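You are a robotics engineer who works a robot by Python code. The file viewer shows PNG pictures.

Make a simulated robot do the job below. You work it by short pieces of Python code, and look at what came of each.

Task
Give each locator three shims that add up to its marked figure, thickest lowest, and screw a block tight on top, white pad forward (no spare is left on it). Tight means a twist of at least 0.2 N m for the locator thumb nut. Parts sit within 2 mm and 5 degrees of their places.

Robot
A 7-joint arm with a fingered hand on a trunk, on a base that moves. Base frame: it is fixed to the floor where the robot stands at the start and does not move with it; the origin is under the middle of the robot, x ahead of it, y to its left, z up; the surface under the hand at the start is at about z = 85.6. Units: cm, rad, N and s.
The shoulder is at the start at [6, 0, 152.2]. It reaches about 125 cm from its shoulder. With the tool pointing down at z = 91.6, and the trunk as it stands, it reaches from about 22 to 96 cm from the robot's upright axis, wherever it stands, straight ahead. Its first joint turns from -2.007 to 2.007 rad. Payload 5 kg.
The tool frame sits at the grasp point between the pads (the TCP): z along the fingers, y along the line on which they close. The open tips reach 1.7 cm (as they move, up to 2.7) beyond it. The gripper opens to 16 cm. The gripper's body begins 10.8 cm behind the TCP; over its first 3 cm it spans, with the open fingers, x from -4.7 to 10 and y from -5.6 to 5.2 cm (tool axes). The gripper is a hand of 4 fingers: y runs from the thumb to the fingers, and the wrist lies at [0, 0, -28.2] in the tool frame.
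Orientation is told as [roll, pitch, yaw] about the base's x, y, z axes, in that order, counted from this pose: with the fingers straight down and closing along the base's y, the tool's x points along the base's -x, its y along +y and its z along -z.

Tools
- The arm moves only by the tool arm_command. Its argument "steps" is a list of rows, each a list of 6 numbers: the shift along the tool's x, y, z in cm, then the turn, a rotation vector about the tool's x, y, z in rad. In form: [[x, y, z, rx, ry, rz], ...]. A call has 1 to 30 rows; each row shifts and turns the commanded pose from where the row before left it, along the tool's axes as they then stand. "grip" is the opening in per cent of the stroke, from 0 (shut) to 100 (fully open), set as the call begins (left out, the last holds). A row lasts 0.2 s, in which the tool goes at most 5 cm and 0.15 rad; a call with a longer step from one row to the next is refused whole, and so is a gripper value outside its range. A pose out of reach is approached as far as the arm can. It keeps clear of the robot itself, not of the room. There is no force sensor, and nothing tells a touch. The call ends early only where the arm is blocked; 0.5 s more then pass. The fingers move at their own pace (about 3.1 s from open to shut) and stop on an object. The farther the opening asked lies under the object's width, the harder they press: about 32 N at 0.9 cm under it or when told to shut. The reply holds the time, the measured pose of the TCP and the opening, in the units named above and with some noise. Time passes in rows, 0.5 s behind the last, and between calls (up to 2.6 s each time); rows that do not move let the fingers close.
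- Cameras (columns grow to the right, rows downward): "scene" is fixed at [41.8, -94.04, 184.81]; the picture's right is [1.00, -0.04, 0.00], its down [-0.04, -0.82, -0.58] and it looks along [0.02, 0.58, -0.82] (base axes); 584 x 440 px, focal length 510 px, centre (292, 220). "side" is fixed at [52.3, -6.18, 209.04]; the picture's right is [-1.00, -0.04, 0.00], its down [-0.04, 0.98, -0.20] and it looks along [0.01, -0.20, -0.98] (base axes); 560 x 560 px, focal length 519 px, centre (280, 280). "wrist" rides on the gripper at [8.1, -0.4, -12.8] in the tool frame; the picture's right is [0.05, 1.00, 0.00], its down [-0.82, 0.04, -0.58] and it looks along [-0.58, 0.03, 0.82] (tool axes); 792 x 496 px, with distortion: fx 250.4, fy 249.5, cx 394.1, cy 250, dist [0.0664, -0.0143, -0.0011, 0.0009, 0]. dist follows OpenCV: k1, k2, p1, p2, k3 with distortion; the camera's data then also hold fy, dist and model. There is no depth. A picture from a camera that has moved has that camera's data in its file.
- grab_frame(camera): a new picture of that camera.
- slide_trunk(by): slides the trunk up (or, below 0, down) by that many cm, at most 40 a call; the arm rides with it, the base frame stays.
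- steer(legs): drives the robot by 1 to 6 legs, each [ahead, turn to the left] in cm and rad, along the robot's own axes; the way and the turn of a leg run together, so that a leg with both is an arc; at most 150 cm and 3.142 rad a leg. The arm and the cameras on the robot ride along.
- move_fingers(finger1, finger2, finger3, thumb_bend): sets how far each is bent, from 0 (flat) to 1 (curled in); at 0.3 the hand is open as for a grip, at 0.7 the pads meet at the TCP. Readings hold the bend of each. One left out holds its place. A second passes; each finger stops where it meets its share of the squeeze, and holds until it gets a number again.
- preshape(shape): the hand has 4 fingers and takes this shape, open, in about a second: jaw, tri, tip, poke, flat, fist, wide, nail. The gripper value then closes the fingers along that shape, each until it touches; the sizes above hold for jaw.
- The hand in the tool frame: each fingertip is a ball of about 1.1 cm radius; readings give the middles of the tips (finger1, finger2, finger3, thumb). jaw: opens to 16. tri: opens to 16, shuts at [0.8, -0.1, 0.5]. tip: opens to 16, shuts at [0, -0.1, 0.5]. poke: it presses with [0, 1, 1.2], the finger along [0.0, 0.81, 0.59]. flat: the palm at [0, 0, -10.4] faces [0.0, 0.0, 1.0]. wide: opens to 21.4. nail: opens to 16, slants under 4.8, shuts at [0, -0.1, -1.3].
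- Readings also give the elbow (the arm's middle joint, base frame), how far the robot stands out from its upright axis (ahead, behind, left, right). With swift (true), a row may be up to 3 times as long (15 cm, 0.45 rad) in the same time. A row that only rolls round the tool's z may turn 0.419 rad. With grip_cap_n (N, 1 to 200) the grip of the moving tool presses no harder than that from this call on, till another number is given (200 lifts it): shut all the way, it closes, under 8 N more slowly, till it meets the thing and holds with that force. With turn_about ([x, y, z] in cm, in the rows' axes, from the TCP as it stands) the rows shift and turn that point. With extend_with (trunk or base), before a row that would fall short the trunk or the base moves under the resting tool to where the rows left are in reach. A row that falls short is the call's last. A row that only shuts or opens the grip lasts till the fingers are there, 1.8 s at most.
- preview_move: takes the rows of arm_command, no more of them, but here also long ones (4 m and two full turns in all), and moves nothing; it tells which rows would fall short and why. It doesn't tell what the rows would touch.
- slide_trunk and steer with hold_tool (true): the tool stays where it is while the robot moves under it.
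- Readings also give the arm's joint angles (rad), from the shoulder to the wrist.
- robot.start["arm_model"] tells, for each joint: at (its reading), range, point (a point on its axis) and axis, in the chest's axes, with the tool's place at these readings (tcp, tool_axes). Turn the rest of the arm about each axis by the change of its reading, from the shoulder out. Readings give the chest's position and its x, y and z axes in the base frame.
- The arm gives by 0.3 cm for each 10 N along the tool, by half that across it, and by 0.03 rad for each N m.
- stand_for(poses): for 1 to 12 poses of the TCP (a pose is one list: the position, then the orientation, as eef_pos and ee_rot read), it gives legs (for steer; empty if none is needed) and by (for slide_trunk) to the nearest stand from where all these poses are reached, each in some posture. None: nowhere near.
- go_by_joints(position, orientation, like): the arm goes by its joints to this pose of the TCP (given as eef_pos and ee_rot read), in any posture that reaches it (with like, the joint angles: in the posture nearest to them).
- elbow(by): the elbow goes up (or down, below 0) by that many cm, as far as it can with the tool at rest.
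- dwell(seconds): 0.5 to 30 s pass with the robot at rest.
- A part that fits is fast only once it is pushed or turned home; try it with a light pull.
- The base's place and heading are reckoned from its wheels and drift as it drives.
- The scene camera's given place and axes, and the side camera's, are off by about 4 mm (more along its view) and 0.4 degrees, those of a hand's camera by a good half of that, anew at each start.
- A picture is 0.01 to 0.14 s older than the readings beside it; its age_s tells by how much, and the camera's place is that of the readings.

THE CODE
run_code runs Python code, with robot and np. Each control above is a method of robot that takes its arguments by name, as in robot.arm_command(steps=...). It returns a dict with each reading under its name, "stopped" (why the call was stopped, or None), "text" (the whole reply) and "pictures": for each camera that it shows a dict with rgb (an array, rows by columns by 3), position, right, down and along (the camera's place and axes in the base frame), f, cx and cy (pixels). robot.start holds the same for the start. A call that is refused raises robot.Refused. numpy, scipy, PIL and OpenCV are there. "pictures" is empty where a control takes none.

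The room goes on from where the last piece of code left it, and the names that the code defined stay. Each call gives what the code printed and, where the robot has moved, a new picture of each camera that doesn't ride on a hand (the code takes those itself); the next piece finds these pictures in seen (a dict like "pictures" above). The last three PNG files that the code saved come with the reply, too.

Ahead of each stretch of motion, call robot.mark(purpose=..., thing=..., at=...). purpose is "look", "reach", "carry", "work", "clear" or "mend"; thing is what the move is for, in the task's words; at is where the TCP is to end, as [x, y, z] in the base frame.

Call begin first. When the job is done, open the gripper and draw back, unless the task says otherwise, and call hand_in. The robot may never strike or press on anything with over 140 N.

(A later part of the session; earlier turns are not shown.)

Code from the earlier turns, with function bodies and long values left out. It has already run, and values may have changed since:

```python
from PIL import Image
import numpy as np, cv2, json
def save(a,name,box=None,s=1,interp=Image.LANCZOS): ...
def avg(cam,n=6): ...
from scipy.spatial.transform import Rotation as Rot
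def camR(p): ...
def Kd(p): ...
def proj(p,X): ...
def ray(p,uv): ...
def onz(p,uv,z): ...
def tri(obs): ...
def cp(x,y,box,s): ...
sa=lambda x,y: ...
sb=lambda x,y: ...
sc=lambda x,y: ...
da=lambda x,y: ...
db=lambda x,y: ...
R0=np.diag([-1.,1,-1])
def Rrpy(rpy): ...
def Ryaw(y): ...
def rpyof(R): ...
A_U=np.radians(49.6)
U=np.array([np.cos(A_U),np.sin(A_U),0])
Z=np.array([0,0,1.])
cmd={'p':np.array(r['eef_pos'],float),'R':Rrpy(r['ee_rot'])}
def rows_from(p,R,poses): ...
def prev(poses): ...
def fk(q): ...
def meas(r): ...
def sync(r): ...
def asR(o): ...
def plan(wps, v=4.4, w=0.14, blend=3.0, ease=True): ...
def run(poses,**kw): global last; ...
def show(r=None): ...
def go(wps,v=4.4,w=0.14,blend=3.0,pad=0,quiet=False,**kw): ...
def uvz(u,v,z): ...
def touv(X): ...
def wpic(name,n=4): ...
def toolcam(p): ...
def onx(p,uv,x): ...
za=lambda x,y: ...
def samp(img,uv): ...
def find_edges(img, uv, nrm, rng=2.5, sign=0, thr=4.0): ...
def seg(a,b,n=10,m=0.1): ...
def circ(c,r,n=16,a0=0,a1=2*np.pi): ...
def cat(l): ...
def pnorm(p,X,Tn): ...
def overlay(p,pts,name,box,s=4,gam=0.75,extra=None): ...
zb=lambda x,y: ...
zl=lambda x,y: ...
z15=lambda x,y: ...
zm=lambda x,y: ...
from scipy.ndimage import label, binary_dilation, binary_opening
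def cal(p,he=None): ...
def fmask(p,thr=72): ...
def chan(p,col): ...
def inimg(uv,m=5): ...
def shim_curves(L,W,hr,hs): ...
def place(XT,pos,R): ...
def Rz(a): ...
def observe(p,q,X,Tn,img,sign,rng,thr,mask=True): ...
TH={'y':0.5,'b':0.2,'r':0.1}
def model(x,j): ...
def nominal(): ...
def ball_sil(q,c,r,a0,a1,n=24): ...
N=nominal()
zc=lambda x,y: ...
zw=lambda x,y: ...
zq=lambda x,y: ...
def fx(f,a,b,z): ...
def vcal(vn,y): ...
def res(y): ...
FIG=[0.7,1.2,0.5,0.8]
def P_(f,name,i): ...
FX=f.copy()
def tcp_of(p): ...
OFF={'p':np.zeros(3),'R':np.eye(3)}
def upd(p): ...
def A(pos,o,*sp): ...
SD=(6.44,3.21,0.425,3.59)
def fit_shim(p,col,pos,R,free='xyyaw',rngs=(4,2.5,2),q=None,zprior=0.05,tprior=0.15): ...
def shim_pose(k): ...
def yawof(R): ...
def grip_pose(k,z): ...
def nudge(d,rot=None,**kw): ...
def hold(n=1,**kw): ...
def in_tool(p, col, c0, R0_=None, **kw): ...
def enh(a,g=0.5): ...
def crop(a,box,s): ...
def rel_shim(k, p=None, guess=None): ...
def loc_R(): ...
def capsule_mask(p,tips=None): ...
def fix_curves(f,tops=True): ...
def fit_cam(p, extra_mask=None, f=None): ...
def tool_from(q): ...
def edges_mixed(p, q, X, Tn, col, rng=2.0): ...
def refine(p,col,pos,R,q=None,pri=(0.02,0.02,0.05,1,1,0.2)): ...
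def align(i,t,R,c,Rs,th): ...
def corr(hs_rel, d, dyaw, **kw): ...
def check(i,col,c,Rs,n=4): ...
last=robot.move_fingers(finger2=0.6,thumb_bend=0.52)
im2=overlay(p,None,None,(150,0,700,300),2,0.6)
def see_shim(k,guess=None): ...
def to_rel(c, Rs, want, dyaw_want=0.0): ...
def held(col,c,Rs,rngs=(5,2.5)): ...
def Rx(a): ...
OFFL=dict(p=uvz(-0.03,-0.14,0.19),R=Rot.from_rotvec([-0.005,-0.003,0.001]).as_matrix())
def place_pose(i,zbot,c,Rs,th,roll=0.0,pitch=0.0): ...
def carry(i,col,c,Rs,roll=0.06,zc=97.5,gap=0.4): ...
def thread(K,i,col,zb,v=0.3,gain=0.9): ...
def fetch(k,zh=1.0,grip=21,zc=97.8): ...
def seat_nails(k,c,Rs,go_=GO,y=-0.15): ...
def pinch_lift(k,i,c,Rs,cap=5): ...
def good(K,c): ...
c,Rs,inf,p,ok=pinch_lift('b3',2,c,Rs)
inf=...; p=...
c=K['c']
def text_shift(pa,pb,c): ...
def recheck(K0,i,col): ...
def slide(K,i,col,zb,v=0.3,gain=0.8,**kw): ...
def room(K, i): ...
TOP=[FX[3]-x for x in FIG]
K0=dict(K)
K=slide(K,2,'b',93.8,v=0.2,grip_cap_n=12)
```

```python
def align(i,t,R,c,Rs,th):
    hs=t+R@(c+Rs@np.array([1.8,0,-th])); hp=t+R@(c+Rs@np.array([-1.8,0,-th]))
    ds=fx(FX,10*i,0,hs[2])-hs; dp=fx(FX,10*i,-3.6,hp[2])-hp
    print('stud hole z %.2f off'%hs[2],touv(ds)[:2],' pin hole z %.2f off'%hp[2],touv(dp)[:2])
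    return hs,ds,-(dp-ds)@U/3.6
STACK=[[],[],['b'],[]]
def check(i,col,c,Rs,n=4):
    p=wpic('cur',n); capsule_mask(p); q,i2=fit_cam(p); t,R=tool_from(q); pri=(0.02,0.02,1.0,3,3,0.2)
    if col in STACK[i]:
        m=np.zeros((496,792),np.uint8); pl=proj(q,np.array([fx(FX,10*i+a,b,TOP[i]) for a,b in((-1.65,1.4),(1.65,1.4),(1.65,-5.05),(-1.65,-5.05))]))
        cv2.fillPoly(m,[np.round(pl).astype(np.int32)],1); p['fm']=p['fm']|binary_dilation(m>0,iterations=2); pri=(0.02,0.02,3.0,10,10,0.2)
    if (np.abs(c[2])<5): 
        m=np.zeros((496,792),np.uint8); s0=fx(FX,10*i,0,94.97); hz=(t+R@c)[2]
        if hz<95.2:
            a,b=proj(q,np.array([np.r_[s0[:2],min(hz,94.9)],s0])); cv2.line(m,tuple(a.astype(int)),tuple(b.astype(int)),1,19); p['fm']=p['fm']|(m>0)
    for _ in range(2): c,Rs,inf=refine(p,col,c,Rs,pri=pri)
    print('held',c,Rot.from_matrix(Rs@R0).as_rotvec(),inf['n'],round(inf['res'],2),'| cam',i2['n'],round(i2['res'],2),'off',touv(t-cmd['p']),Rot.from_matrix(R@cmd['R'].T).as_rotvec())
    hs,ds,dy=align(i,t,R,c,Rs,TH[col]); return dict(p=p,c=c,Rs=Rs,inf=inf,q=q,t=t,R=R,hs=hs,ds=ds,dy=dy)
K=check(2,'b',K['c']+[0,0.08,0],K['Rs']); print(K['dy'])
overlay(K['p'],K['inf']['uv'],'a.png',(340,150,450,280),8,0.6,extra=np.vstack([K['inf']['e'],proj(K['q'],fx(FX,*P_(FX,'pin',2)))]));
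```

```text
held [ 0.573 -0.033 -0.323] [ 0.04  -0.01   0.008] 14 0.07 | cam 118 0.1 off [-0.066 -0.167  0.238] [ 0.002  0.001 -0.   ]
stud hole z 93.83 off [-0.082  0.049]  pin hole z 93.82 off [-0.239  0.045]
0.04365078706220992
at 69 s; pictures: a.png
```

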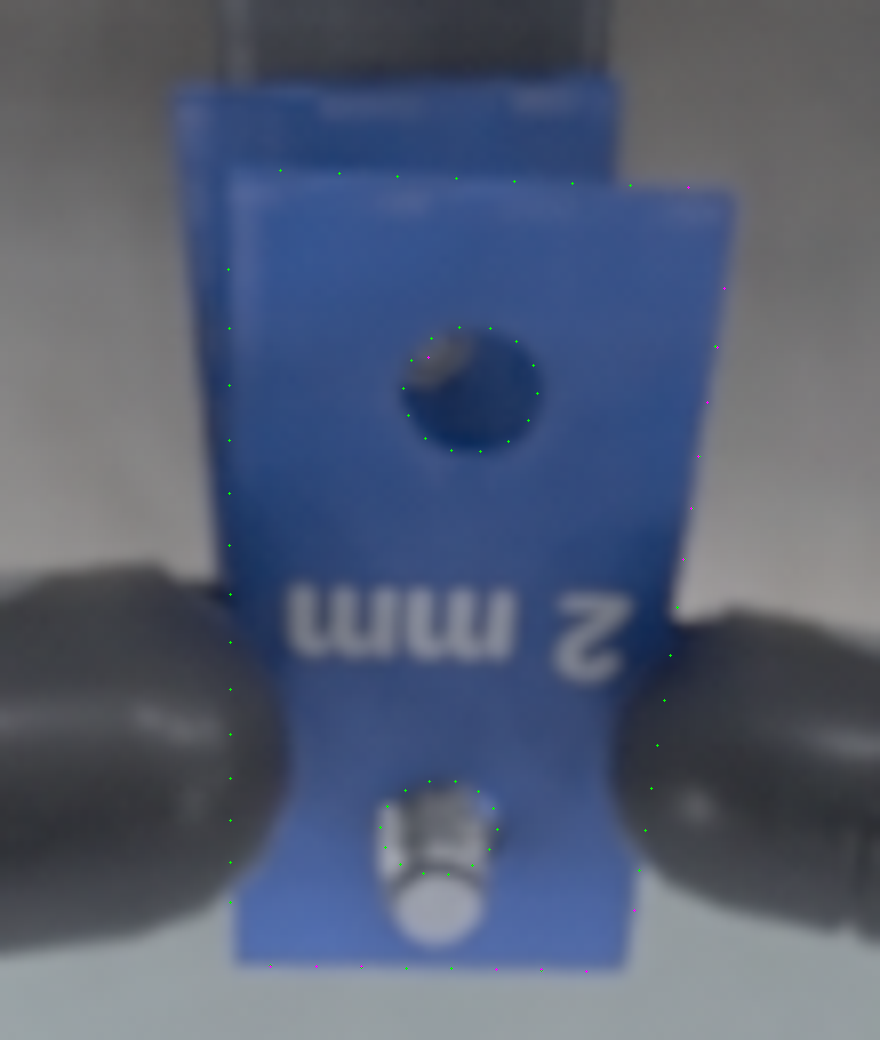

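```python
K=slide(K,2,'b',92.42,v=0.3,gain=1.0)
im1=overlay(K['p'],None,None,(300,120,500,300),3,0.6)
assert K['ok']
robot.mark(purpose='clear',thing='2 mm shim',at=[*uvz(21.7,59.1,97.8).round(1)])
hold(1,grip=21,grip_cap_n=200)
p=wpic('cur'); im2=overlay(p,None,None,(300,120,500,300),3,0.6); Image.fromarray(np.hstack([im1,im2])).save('a.png'); print(last['fingertips'])
```

```text
t 70.8 uvz [21.487 58.821 92.22 ] err [-0.295  0.085  0.166] rerr [ 0.004  0.001 -0.002] w 0.55 tips [0.02, 0.82, -1.45] [-0.06, -1.59, -1.43] q [0.597, 1.196, 0.047, 2.105, -0.185, -0.162, -1.264]
text moved px [-4.875 -2.875] 0.43 | cam 113 0.07 off [-0.177 -0.432  0.215]
stud hole z 92.40 off [0.112 0.266]  pin hole z 92.39 off [0.11  0.266]
Traceback (most recent call last):
  File "code50", line 4, in <module>
    assert K['ok']
           ~^^^^^^
AssertionError
at 71 s; pictures: scene, side
```

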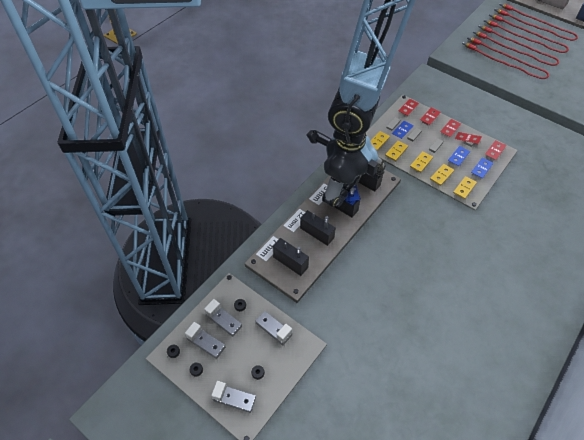

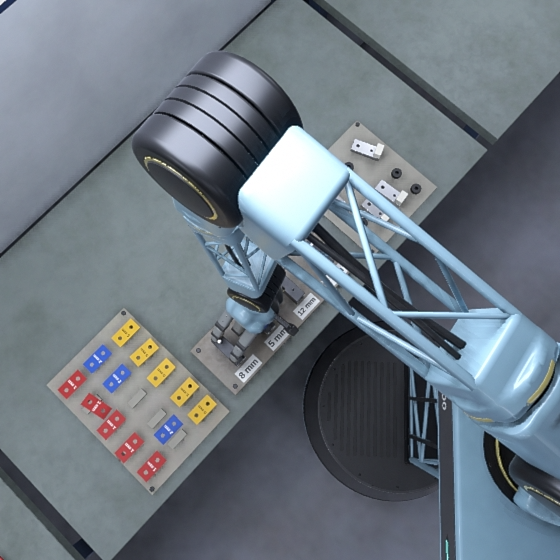

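```python
p=wpic('cur'); overlay(p,None,'a.png',(300,120,500,300),5,0.6); print(last['bend'],last['fingertips'])
```

```text
[0.15, 0.76, 0.16, 0.59] [[2.97, 10.91, -0.29], [0.02, 0.82, -1.45], [-3.03, 10.81, -0.36], [-0.06, -1.59, -1.43]]
at 71 s; pictures: a.png
```

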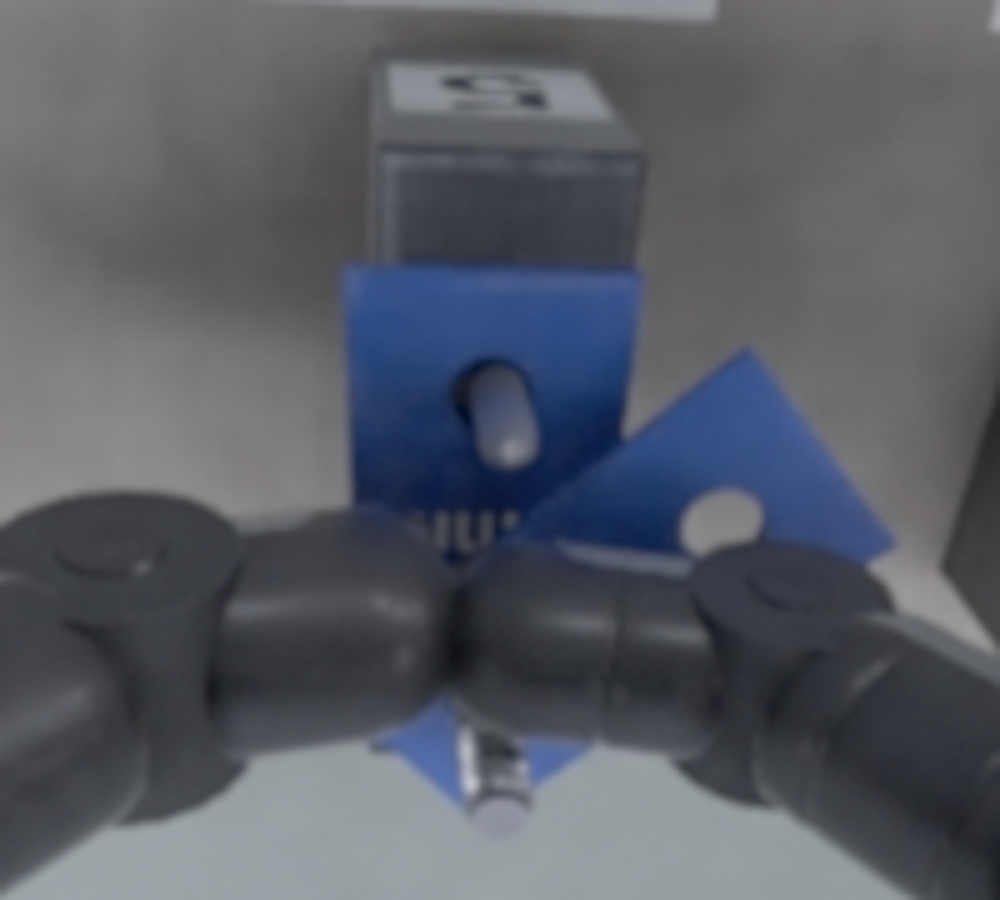

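```python
robot.mark(purpose='mend',thing='2 mm shim',at=[*uvz(24.5,57.3,92.0).round(1)])
hold(1,grip=21,grip_cap_n=200)
OFF.update(OFFL); y0=A_U+FX[2]-np.pi/2
go([(cmd['p']+Z*3.6,cmd['R'],1.5),A(uvz(24.6,57.4,96.6),y0+0.87)],v=2.5,blend=1.2,pad=1)
p=wpic('cur',6); capsule_mask(p); q,i2=fit_cam(p); print(i2['n'],i2['res'],i2['z']); t,R=tool_from(q); print(touv(t),rpyof(R))
overlay(p,i2['uv'],'a.png',(200,20,600,300),3,0.6);
```

```text
t 72.5 uvz [21.648 58.933 92.2  ] err [-0.105  0.135  0.146] rerr [ 0.003  0.    -0.   ] w 3.36 tips [-0.06, 2.71, -1.16] [-0.04, -3.12, -1.39] q [0.597, 1.196, 0.049, 2.101, -0.185, -0.161, -1.264]
t 74.9 uvz [24.719 57.435 96.45 ] err [-0.022  0.136  0.04 ] rerr [-0.001 -0.003 -0.001] w 3.41 tips [-0.06, 2.71, -1.16] [-0.04, -3.12, -1.39] q [0.349, 1.103, -0.082, 2.173, -0.531, -0.152, -1.587]
66 0.10188297891155898 [ 0.039 -0.111  0.009  0.001 -0.    -0.001]
[24.632 57.388 96.554] [ 0.003 -0.002  0.159]
at 75 s; pictures: scene, side, a.png
```

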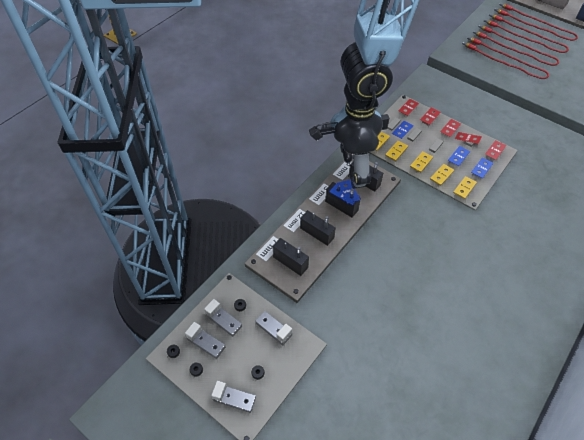

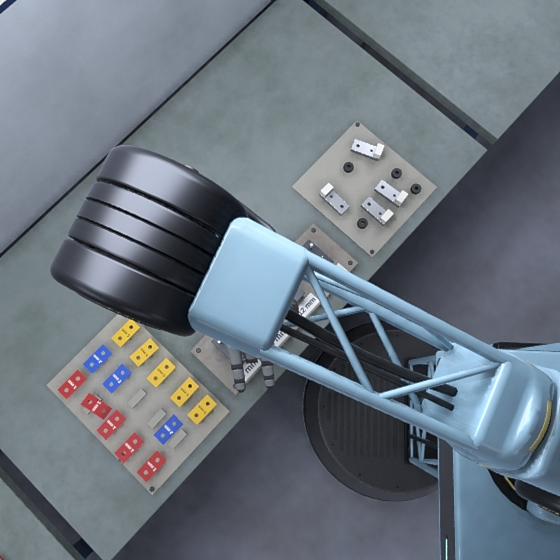

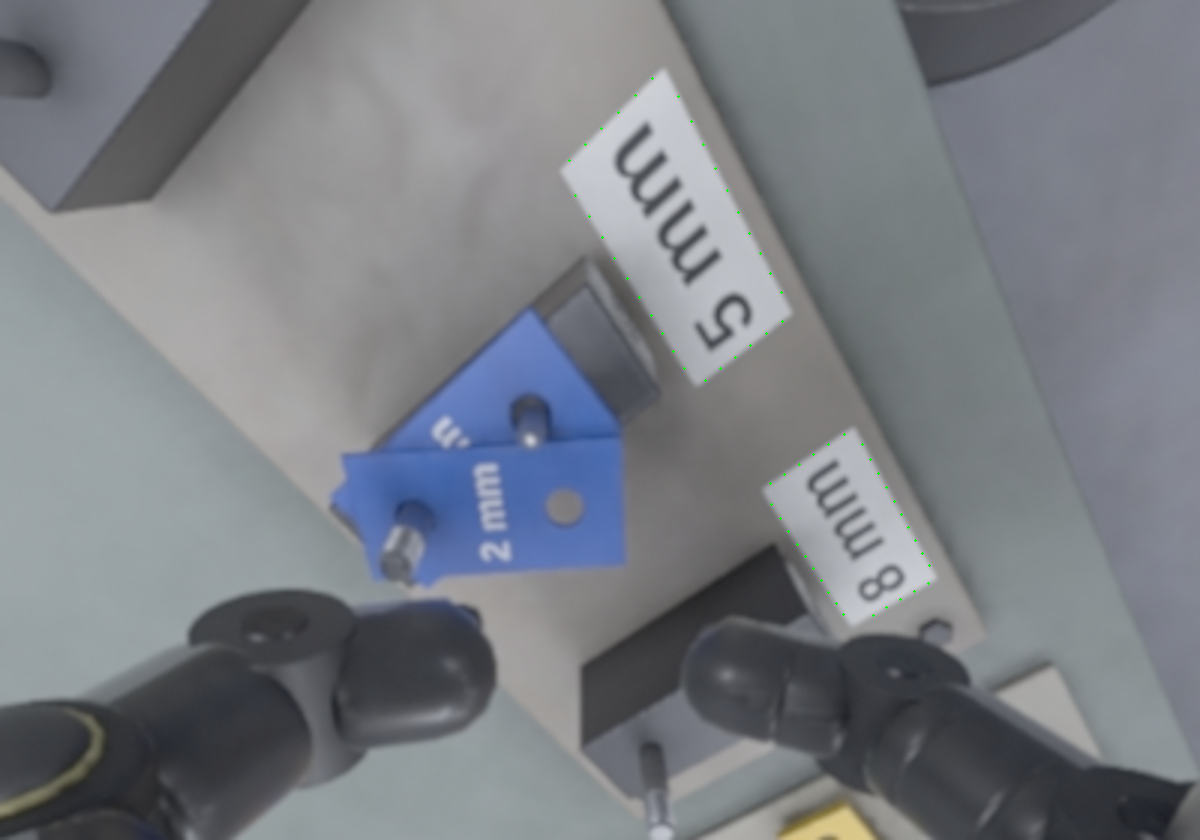

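```python
z3=lambda x,y:cp(x,y,(200,20),3)
O5=fx(FX,20,0,0)
print(touv(onz(q,[z3(564,507),z3(341,454),z3(622,436),z3(626,565),z3(373,580)],92.1)-O5))
print('lower',touv(onz(q,[z3(530,306),z3(622,428),z3(333,497),z3(425,586)],91.9)-O5))
hf=onz(q,[z3(564,507)],92.1)[0]; s0=fx(FX,20,0,92.1); ax=(s0-hf)/np.linalg.norm(s0-hf)
c,Rs,inf=fit_shim(p,'b',hf+ax*1.8,Rz(np.arctan2(ax[1],ax[0])),q=q,rngs=(2.5,2)); print(touv(c-O5),np.degrees(yawof(Rs)-yawof(loc_R())),inf['n'],inf['res'])
overlay(p,inf['uv'],'a.png',(290,100,440,230),7,0.6);
```

```text
[[ 1.978 -2.948 92.1  ]
 [-2.092  0.296 92.1  ]
 [ 1.479 -5.019 92.1  ]
 [ 4.123 -3.232 92.1  ]
 [ 0.538  2.091 92.1  ]]
lower [[-1.753 -5.021 91.9  ]
 [ 1.39  -5.094 91.9  ]
 [-1.507  1.318 91.9  ]
 [ 1.512  1.273 91.9  ]]
[ 1.    -1.452 92.1  ] -33.8039859956333 54 0.32912055417552444
at 75 s; pictures: a.png
```

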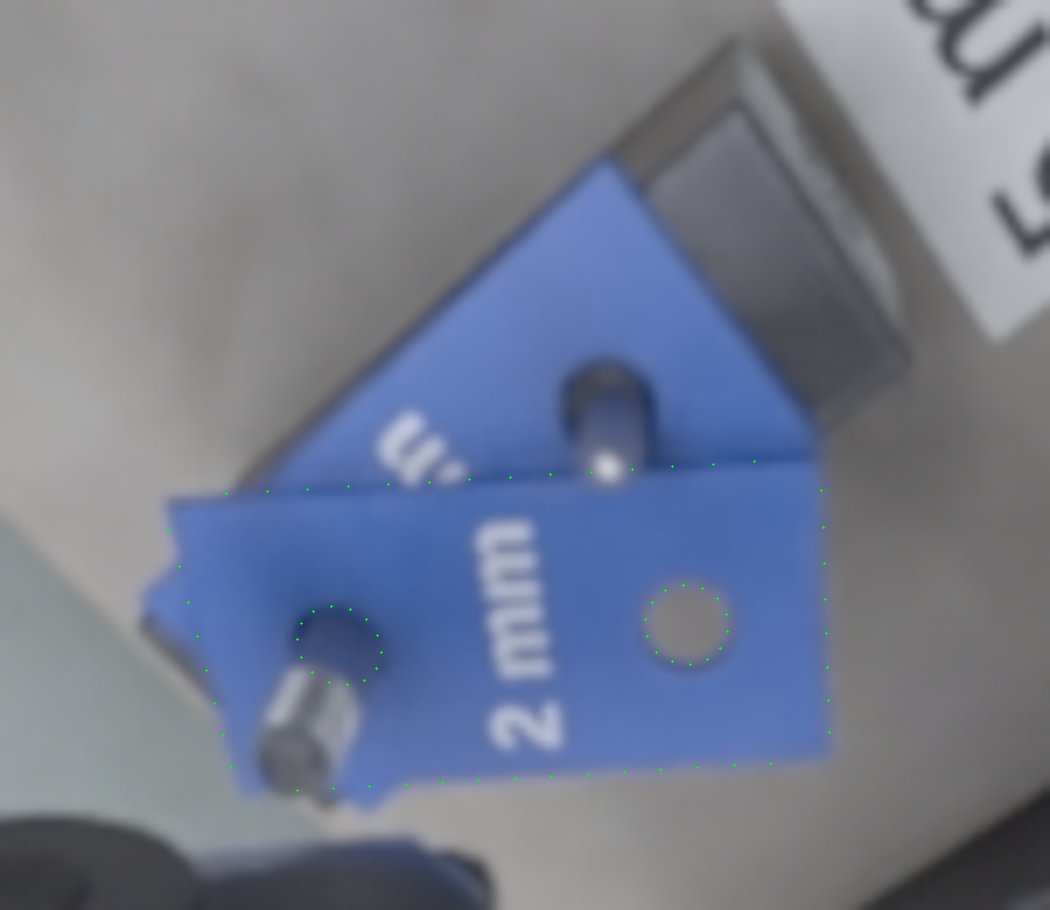

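```python
SW=(c.copy(),Rs.copy())
Rg=Ryaw(yawof(Rs))@Rx(0.02); gp=c+Rs[:,0]*0.78-Rg@np.array([0,-0.15,0]); gp[2]=92.75
go([A(np.r_[gp[:2],96.3],Rg),A(gp,Rg,1.3)],blend=0.6,pad=1)
def swung():
    p=wpic('cur',4); capsule_mask(p); q,i2=fit_cam(p); t,R=tool_from(q)
    c,Rs=R.T@(SW[0]-t),R.T@SW[1]; print('shim in tool',c,Rot.from_matrix(Rs@R0).as_rotvec(),'pin',R.T@(fx(FX,20,-3.6,93.03)-t),i2['n'],i2['res'],'off',touv(t-cmd['p']))
    overlay(p,proj(q,place(shim_curves(*SD),*SW)[0]),'a.png',(230,60,650,330),2.8,0.6); return c,Rs,p
c,Rs,p=swung()
```

```text
t 78.3 uvz [22.229 59.384 92.82 ] err [-0.136  0.145  0.26 ] rerr [ 0.004 -0.006  0.001] w 3.41 tips [-0.06, 2.71, -1.16] [-0.04, -3.12, -1.39] q [0.496, 1.18, 0.009, 2.084, 0.11, -0.106, -0.873]
shim in tool [ 0.703 -0.083  0.738] [-0.017 -0.006  0.001] pin [ 1.939 -2.117 -0.15 ] 108 0.09319579805320098 off [-0.033 -0.23   0.273]
at 78 s; pictures: scene, side, a.png
```

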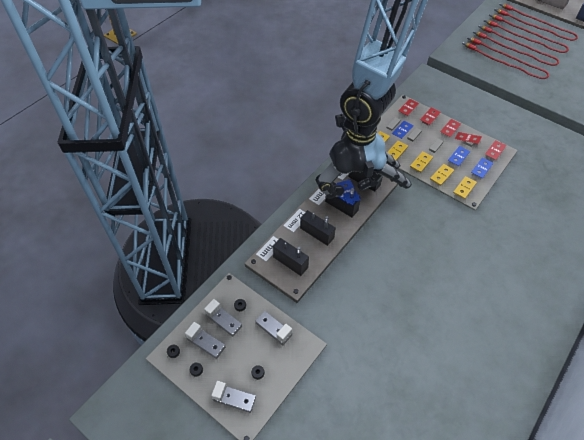

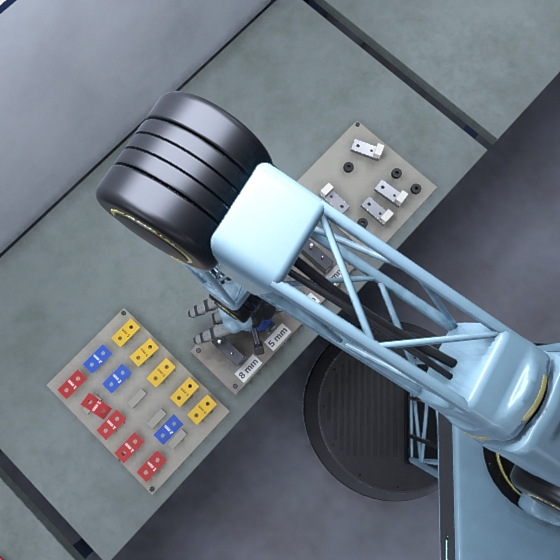

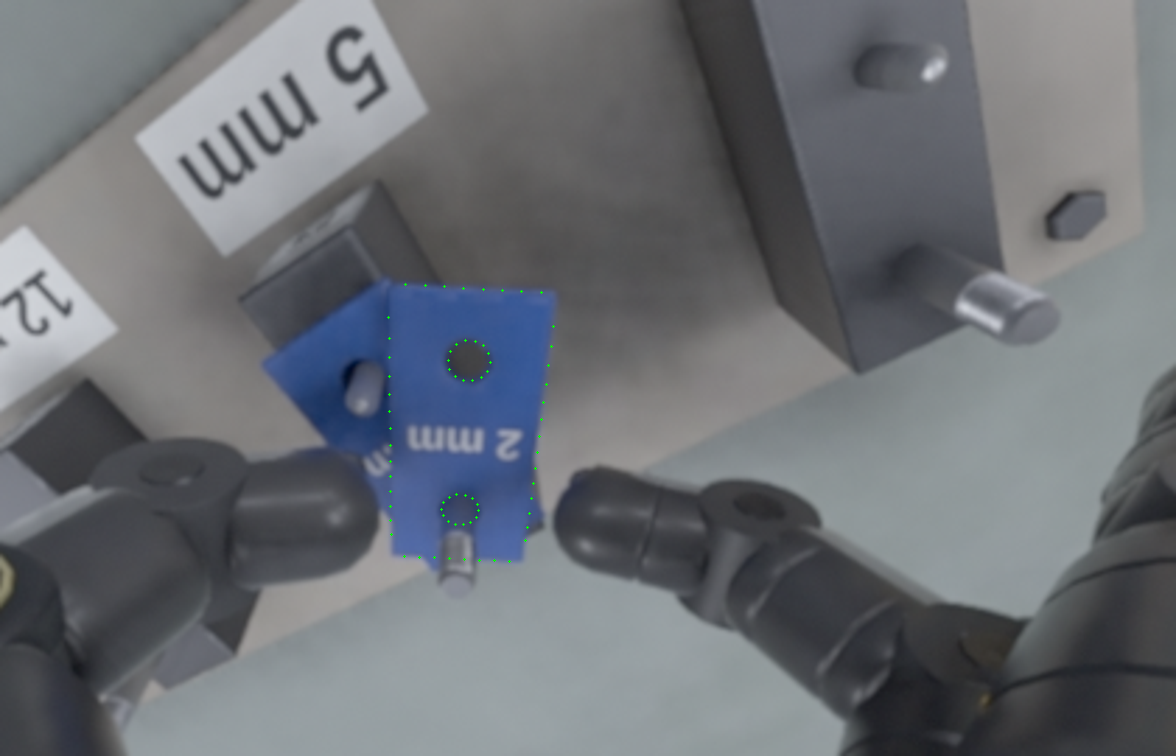

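```python
pp,RR=to_rel(c,Rs,[0.58,-0.13,-0.38]); go([(pp,cmd['R'])],v=0.5,pad=1)
c,Rs,p=swung()
if c[2]<-0.22:
    hold(2,grip=0,grip_cap_n=5); print(last['bend'],last['fingertips']); c,Rs,p=swung()
```

```text
t 79.2 uvz [22.385 59.29  91.59 ] err [-0.093  0.195  0.149] rerr [ 0.004 -0.006  0.001] w 3.42 tips [-0.06, 2.71, -1.16] [0.02, -2.89, -1.35] q [0.492, 1.204, 0.009, 2.068, 0.11, -0.113, -0.869]
shim in tool [ 0.576 -0.118 -0.387] [-0.019 -0.007  0.001] pin [ 1.813 -2.153 -1.27 ] 108 0.0888601461500512 off [-0.037 -0.238  0.265]
t 80.7 uvz [22.382 59.332 91.59 ] err [-0.063  0.165  0.149] rerr [ 0.004 -0.006  0.001] w 2.39 tips [-0.01, 2.09, -1.22] [-0.01, -2.64, -1.32] q [0.494, 1.203, 0.009, 2.068, 0.11, -0.115, -0.869]
[0.15, 0.7, 0.14, 0.53] [[2.95, 10.99, -0.34], [-0.01, 2.09, -1.22], [-3.07, 11.0, -0.23], [-0.01, -2.64, -1.32]]
shim in tool [ 0.62  -0.144 -0.373] [-0.018 -0.006  0.001] pin [ 1.857 -2.178 -1.259] 108 0.08928320832738794 off [-0.04  -0.186  0.279]
at 81 s; pictures: scene, side, a.png
```

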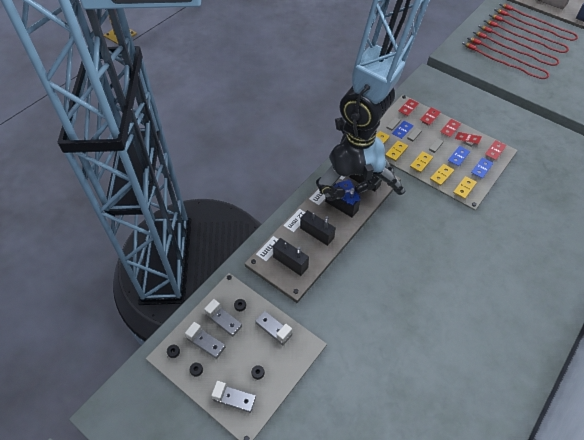

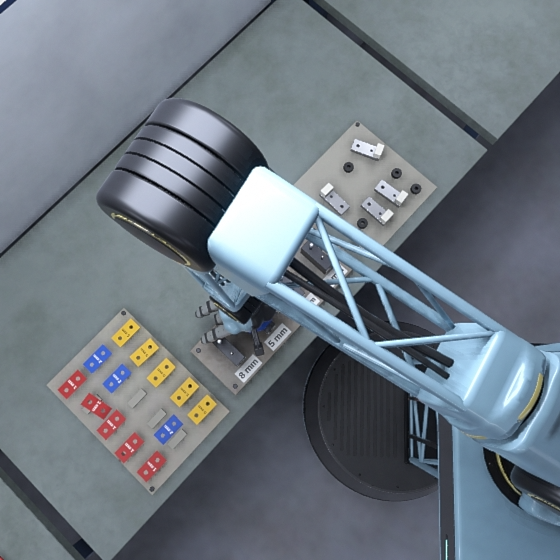

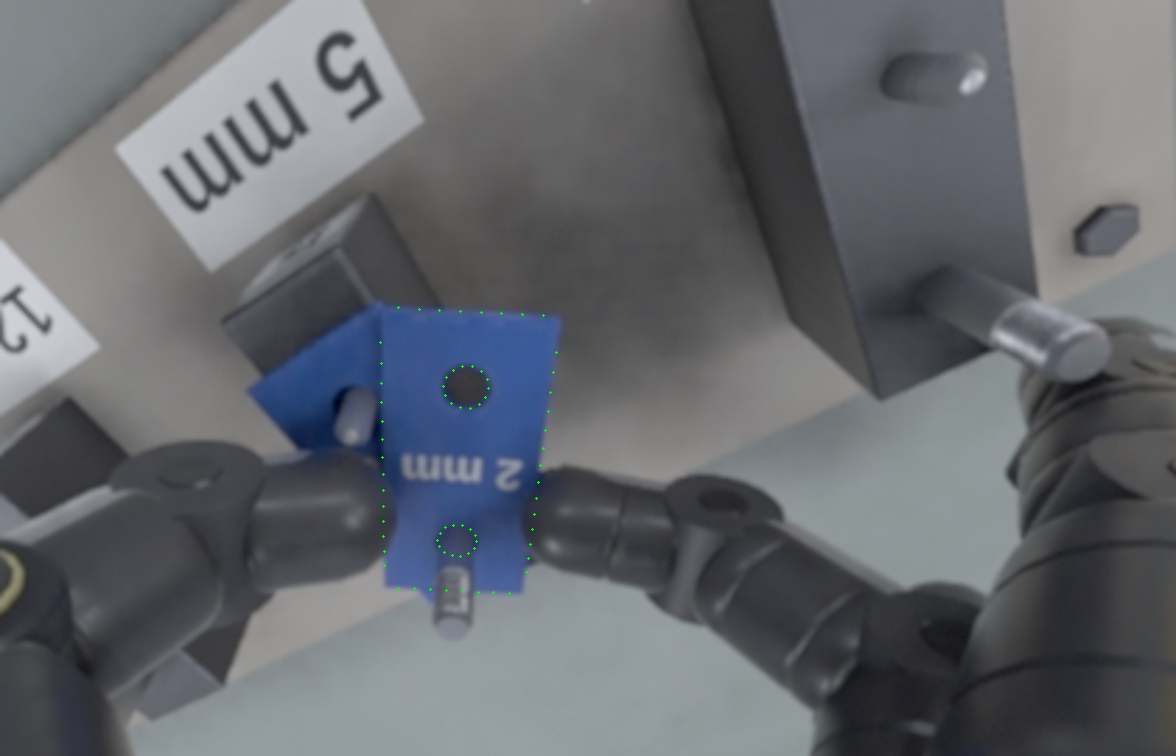

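```python
pref=p; c0=c.copy()
nudge(Z*1.0,v=0.3); print(last['bend'],last['fingertips'])
p=wpic('cur'); capsule_mask(p); print(text_shift(pref,p,c0))
overlay(p,None,'a.png',(280,120,520,300),4.5,0.6);
```

```text
t 82.0 uvz [22.253 59.35  92.48 ] err [-0.133  0.055  0.039] rerr [ 0.005 -0.005 -0.003] w 2.26 tips [-0.01, 2.09, -1.22] [-0.01, -2.64, -1.32] q [0.497, 1.185, 0.01, 2.082, 0.108, -0.112, -0.867]
[0.21, 0.7, 0.22, 0.53] [[3.0, 10.02, 0.07], [-0.01, 2.09, -1.22], [-3.05, 10.02, 0.27], [-0.01, -2.64, -1.32]]
(array([-0.25 , -0.375]), 0.9939538836479187)
at 82 s; pictures: scene, side, a.png
```

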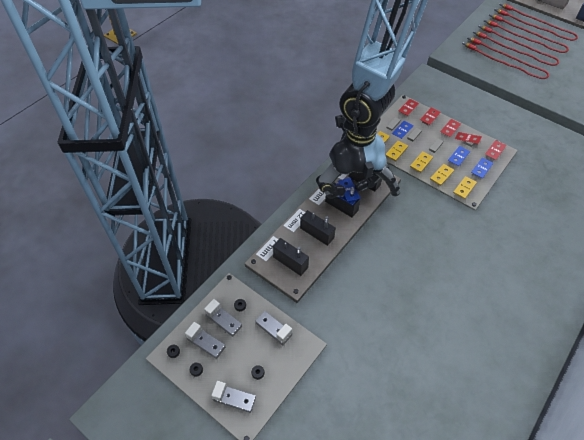

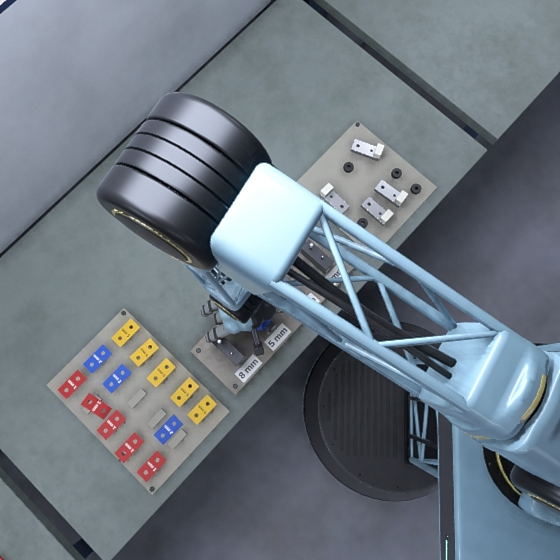

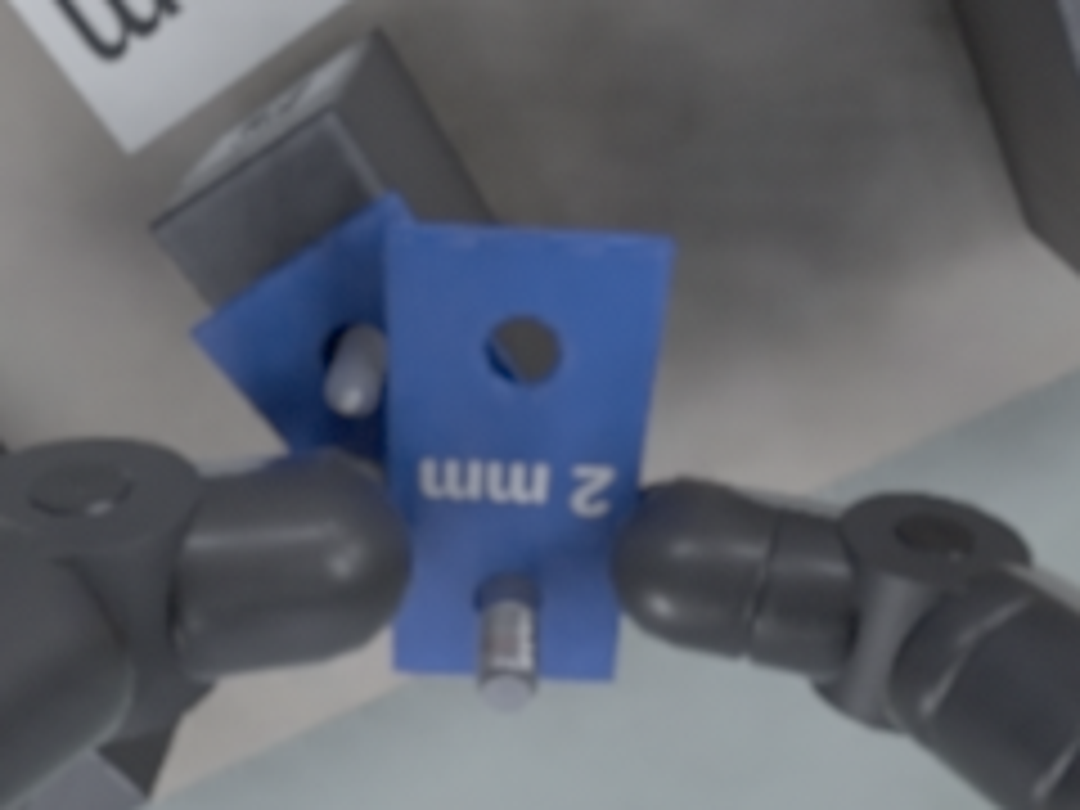

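```python
nudge(Z*2.7,v=0.5)
p=wpic('cur'); capsule_mask(p); sh=text_shift(pref,p,c0); print(sh); assert np.abs(sh[0]).max()<3 and sh[1]>0.85
Rs=Rot.from_rotvec([-0.018,-0.006,0.001]).as_matrix()@R0; c=c0+[0.02,-0.02,0]
OFF.update(dict(p=uvz(-0.08,-0.14,0.19),R=Rot.from_rotvec([0.002,0.001,-0.001]).as_matrix()))
pp,Rt=place_pose(2,95.4,c,Rs,0.2,0.14)
Rm=Rz(-0.59)@Rt; pm=cmd['p']+Z*0.5
go([(pm,OFF['R'].T@Rm),A(pp+Z*0.5,Rt),A(pp,Rt,0.5)],blend=0.1,pad=1)
K=check(2,'b',c,Rs); print('room',room(K,2))
overlay(K['p'],K['inf']['uv'],'a.png',(300,120,500,300),5,0.6);
```

```text
t 83.6 uvz [22.39  59.404 95.3  ] err [-0.003  0.125  0.159] rerr [ 0.005 -0.006  0.001] w 2.27 tips [-0.01, 2.09, -1.22] [-0.01, -2.64, -1.32] q [0.49, 1.129, 0.005, 2.117, 0.105, -0.089, -0.864]
(array([-0.125, -0.375]), 0.9930807948112488)
t 85.7 uvz [21.812 59.095 95.21 ] err [-0.001  0.073  0.16 ] rerr [ 0.    -0.004 -0.003] w 2.27 tips [-0.01, 2.09, -1.22] [-0.01, -2.64, -1.32] q [0.696, 1.143, 0.112, 2.15, -0.241, -0.168, -1.272]
held [ 0.573 -0.15  -0.238] [-0.01  -0.023  0.003] 32 0.1 | cam 114 0.09 off [ 0.002 -0.113  0.18 ] [-0.002 -0.003 -0.002]
stud hole z 95.29 off [-0.105 -0.097]  pin hole z 95.19 off [-0.123 -0.098]
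room 2.15
at 86 s; pictures: scene, side, a.png
```

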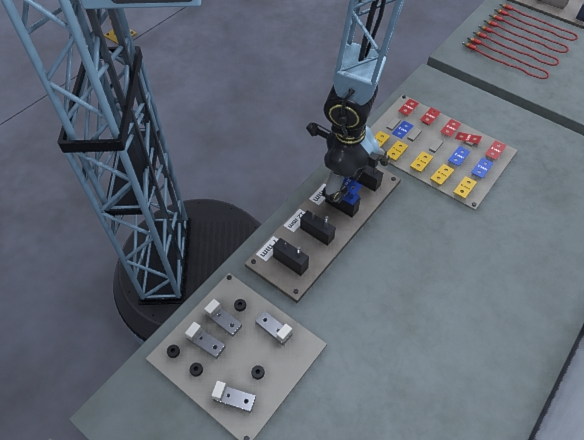

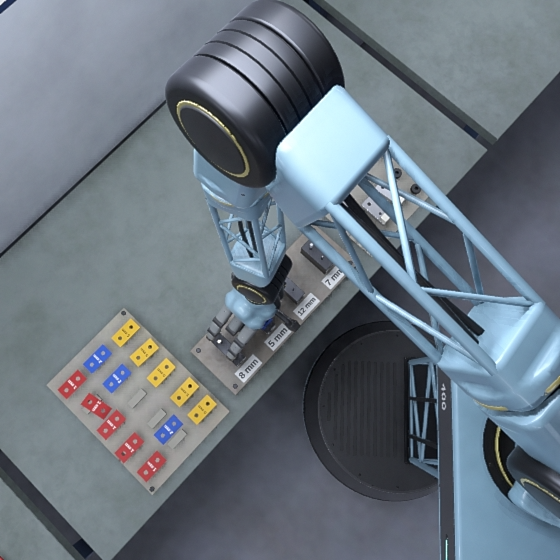

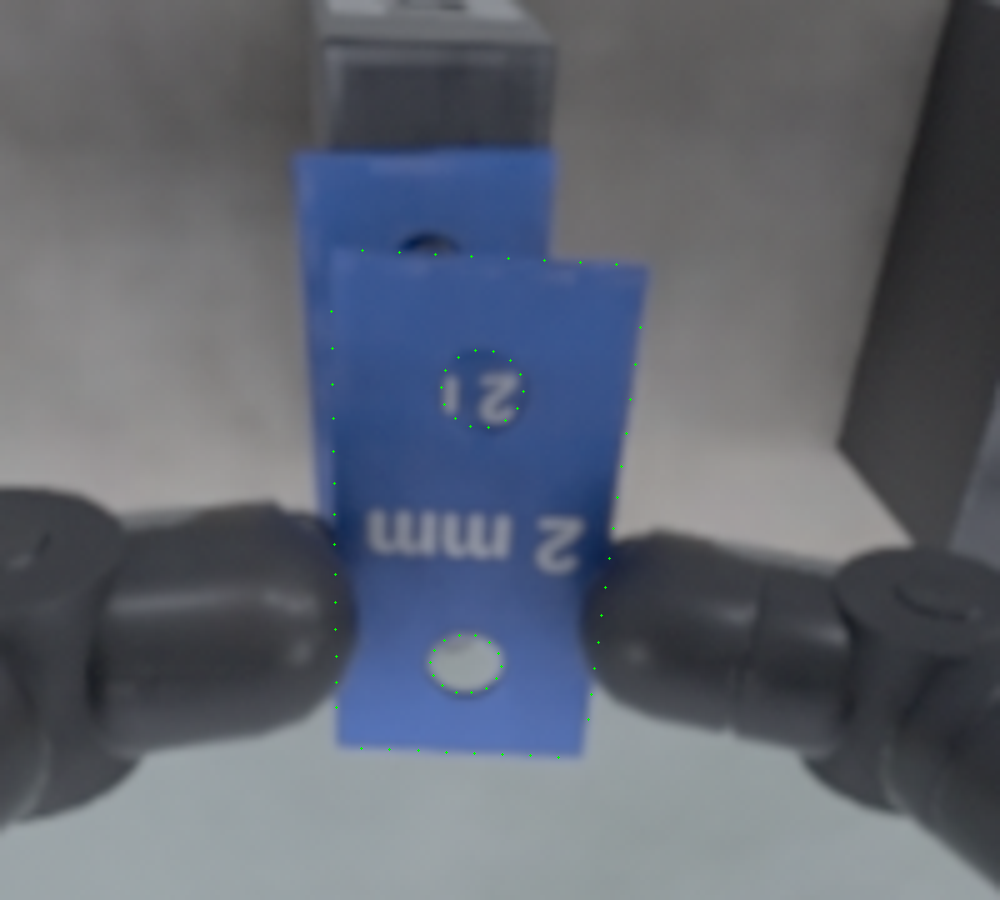

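```python
K['c']=K['c']+[0.025,0,-0.05]; K['hs'],K['ds'],K['dy']=align(2,K['t'],K['R'],K['c'],K['Rs'],0.2)
K=slide(K,2,'b',94.5,v=0.25,gain=0.9)
im1=overlay(K['p'],None,None,(320,120,480,300),3.5,0.6)
if K['ok']:
    K=slide(K,2,'b',92.88,v=0.35,gain=0.7)
im2=overlay(K['p'],None,None,(320,120,480,300),3.5,0.6); Image.fromarray(np.hstack([im1,im2])).save('a.png'); print(K['ok'],last['bend'])
```

```text
stud hole z 95.34 off [-0.098 -0.071]  pin hole z 95.24 off [-0.116 -0.073]
t 86.9 uvz [21.778 58.901 94.4  ] err [-0.061  0.202  0.194] rerr [-0.    -0.003 -0.001] w 2.28 tips [-0.01, 2.09, -1.22] [-0.01, -2.64, -1.32] q [0.693, 1.162, 0.106, 2.14, -0.246, -0.176, -1.276]
text moved px [0.125 0.125] 1.0 | cam 111 0.09 off [ 0.085 -0.18   0.094]
stud hole z 94.41 off [-0.097  0.058]  pin hole z 94.32 off [-0.087  0.057]
t 88.8 uvz [21.535 59.016 92.77 ] err [-0.12   0.018  0.096] rerr [-0.    -0.003  0.001] w 1.64 tips [-0.09, 1.4, -1.43] [0.04, -2.4, -1.42] q [0.695, 1.194, 0.103, 2.117, -0.253, -0.183, -1.276]
text moved px [ 4.625 -3.625] 0.79 | cam 108 0.09 off [-0.114 -0.153  0.175]
stud hole z 92.96 off [ 0.168 -0.01 ]  pin hole z 92.87 off [ 0.177 -0.011]
False [0.22, 0.73, 0.22, 0.55]
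at 89 s; pictures: scene, side, a.png
```

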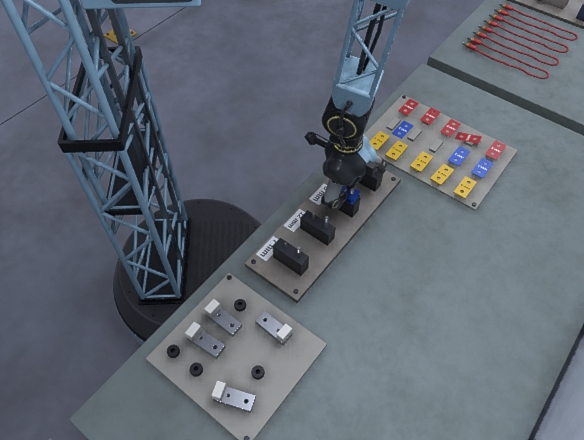

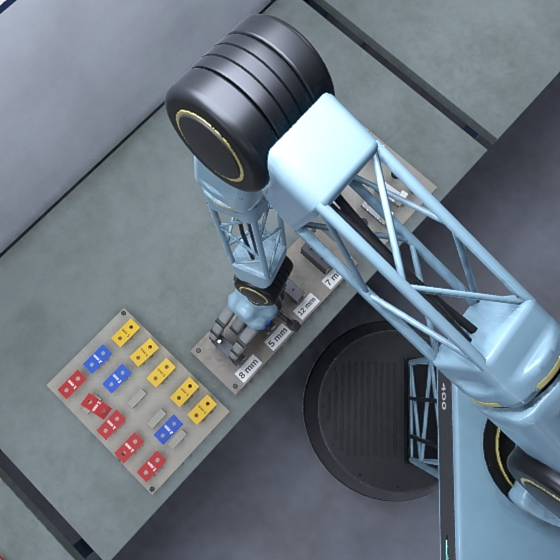

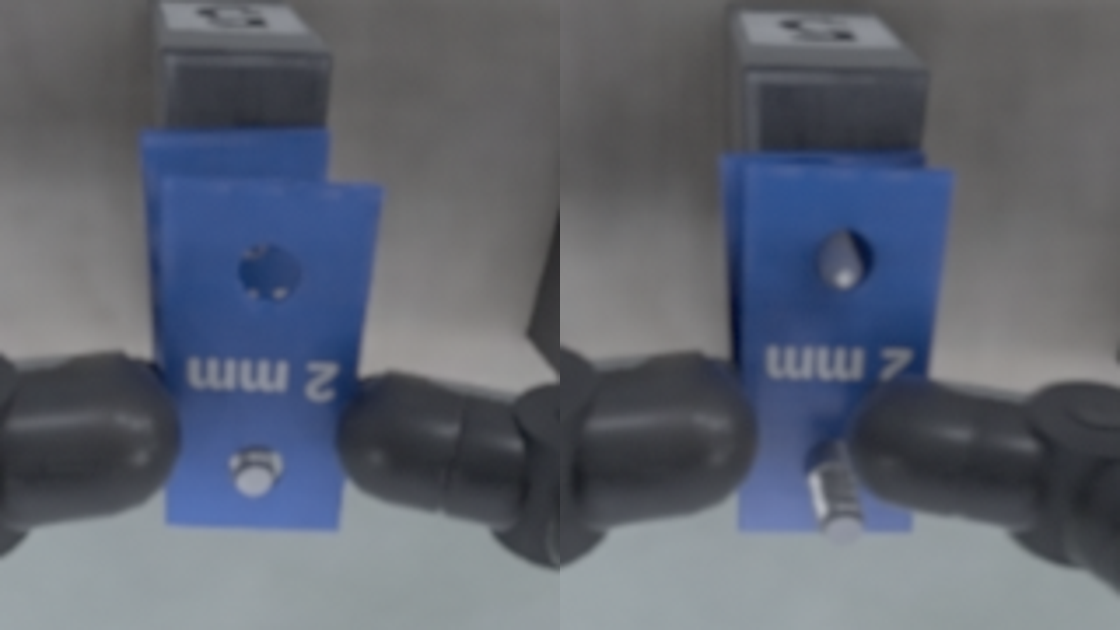

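```python
robot.mark(purpose='clear',thing='2 mm shim',at=[*uvz(21.7,59.1,97.8).round(1)])
hold(1,grip=22,grip_cap_n=200)
p=wpic('cur'); overlay(p,None,'a.png',(300,120,500,300),5,0.6); print(last['fingertips'])
```

```text
t 90.5 uvz [21.694 59.064 92.78 ] err [0.02  0.108 0.106] rerr [-0.    -0.003  0.006] w 3.47 tips [0.0, 2.76, -1.19] [-0.02, -3.07, -1.45] q [0.693, 1.194, 0.103, 2.117, -0.253, -0.185, -1.276]
[[3.01, 12.52, -1.52], [0.0, 2.76, -1.19], [-2.99, 12.55, -1.5], [-0.02, -3.07, -1.45]]
at 91 s; pictures: scene, side, a.png
```

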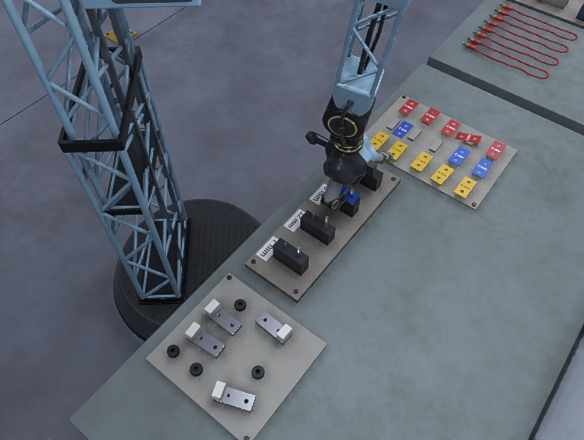

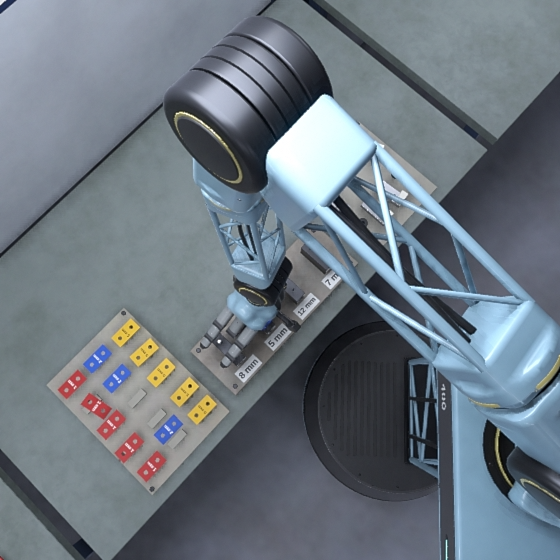

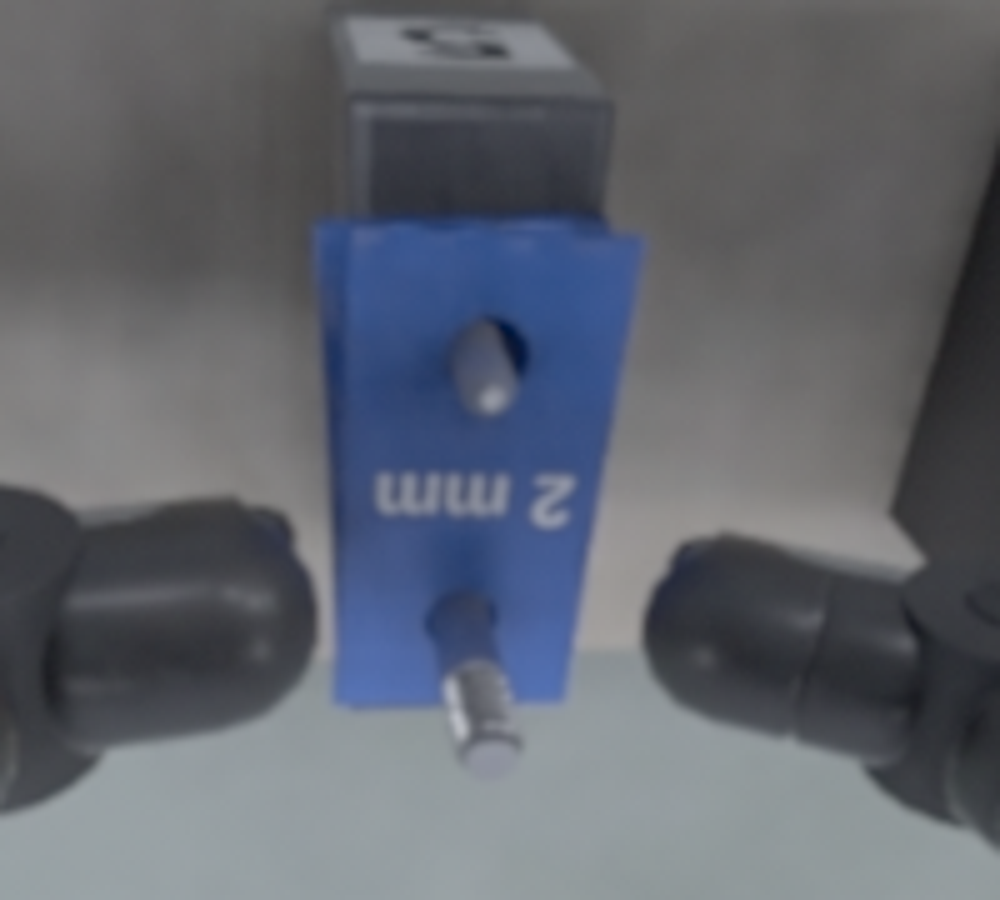

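```python
STACK[2]=['b','b']; TOP[2]=FX[3]-0.1
OFFS=dict(p=uvz(-0.13,-0.08,0.25),R=Rot.from_rotvec([0.001,-0.001,0]).as_matrix()); OFFL=dict(p=uvz(-0.07,-0.14,0.17),R=Rot.from_rotvec([0.,-0.001,-0.001]).as_matrix())
GO=0.5; WANT={'b':-0.47,'r':-0.40}
def seat_nails(k,c,Rs,go_=None,y=-0.15):
    zt=WANT[k[0]]; go_=GO if go_ is None else go_
    pp,RR=to_rel(c,Rs,[go_,y,zt-0.1]); go([(pp,RR,0.5)],pad=1)
    c,Rs,inf,p=see_shim(k,(np.array([go_,y,zt]),R0))
    if c[2]>zt+0.1:
        pp,RR=to_rel(c,Rs,[c[0],y,zt]); go([(pp,cmd['R'])],pad=1); c,Rs,inf,p=see_shim(k,(c,Rs))
    return c,Rs,inf,p
g,yw=grip_pose('r1',86.1)
robot.mark(purpose='reach',thing='1 mm shim',at=[*g.round(1)])
c,Rs,inf,p=fetch('r1',grip=None if False else 22); assert inf['n']>50 and abs(c[1])<0.5
c,Rs,inf,p=seat_nails('r1',c,Rs)
overlay(p,inf['uv'],'a.png',(150,60,700,400),2.2);
```

```text
t 94.7 uvz [62.905 52.867 87.58 ] err [-0.005  0.333  0.371] rerr [-0.001 -0.003 -0.   ] w 3.47 tips [0.0, 2.76, -1.19] [-0.02, -3.07, -1.45] q [-0.105, 1.335, 0.136, 1.602, -0.579, 0.246, -1.723]
r1 in tool [ 0.896 -0.143  1.045] [ 0.001 -0.007 -0.004] 72 0.1
t 95.9 uvz [62.278 52.98  85.87 ] err [-0.057  0.079  0.206] rerr [-0.001 -0.003 -0.004] w 3.47 tips [0.0, 2.76, -1.19] [-0.02, -3.07, -1.45] q [-0.105, 1.365, 0.129, 1.585, -0.586, 0.232, -1.721]
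r1 in tool [ 0.291 -0.039 -0.617] [-0.002 -0.013 -0.006] 72 0.1
at 96 s; pictures: scene, side, a.png
```

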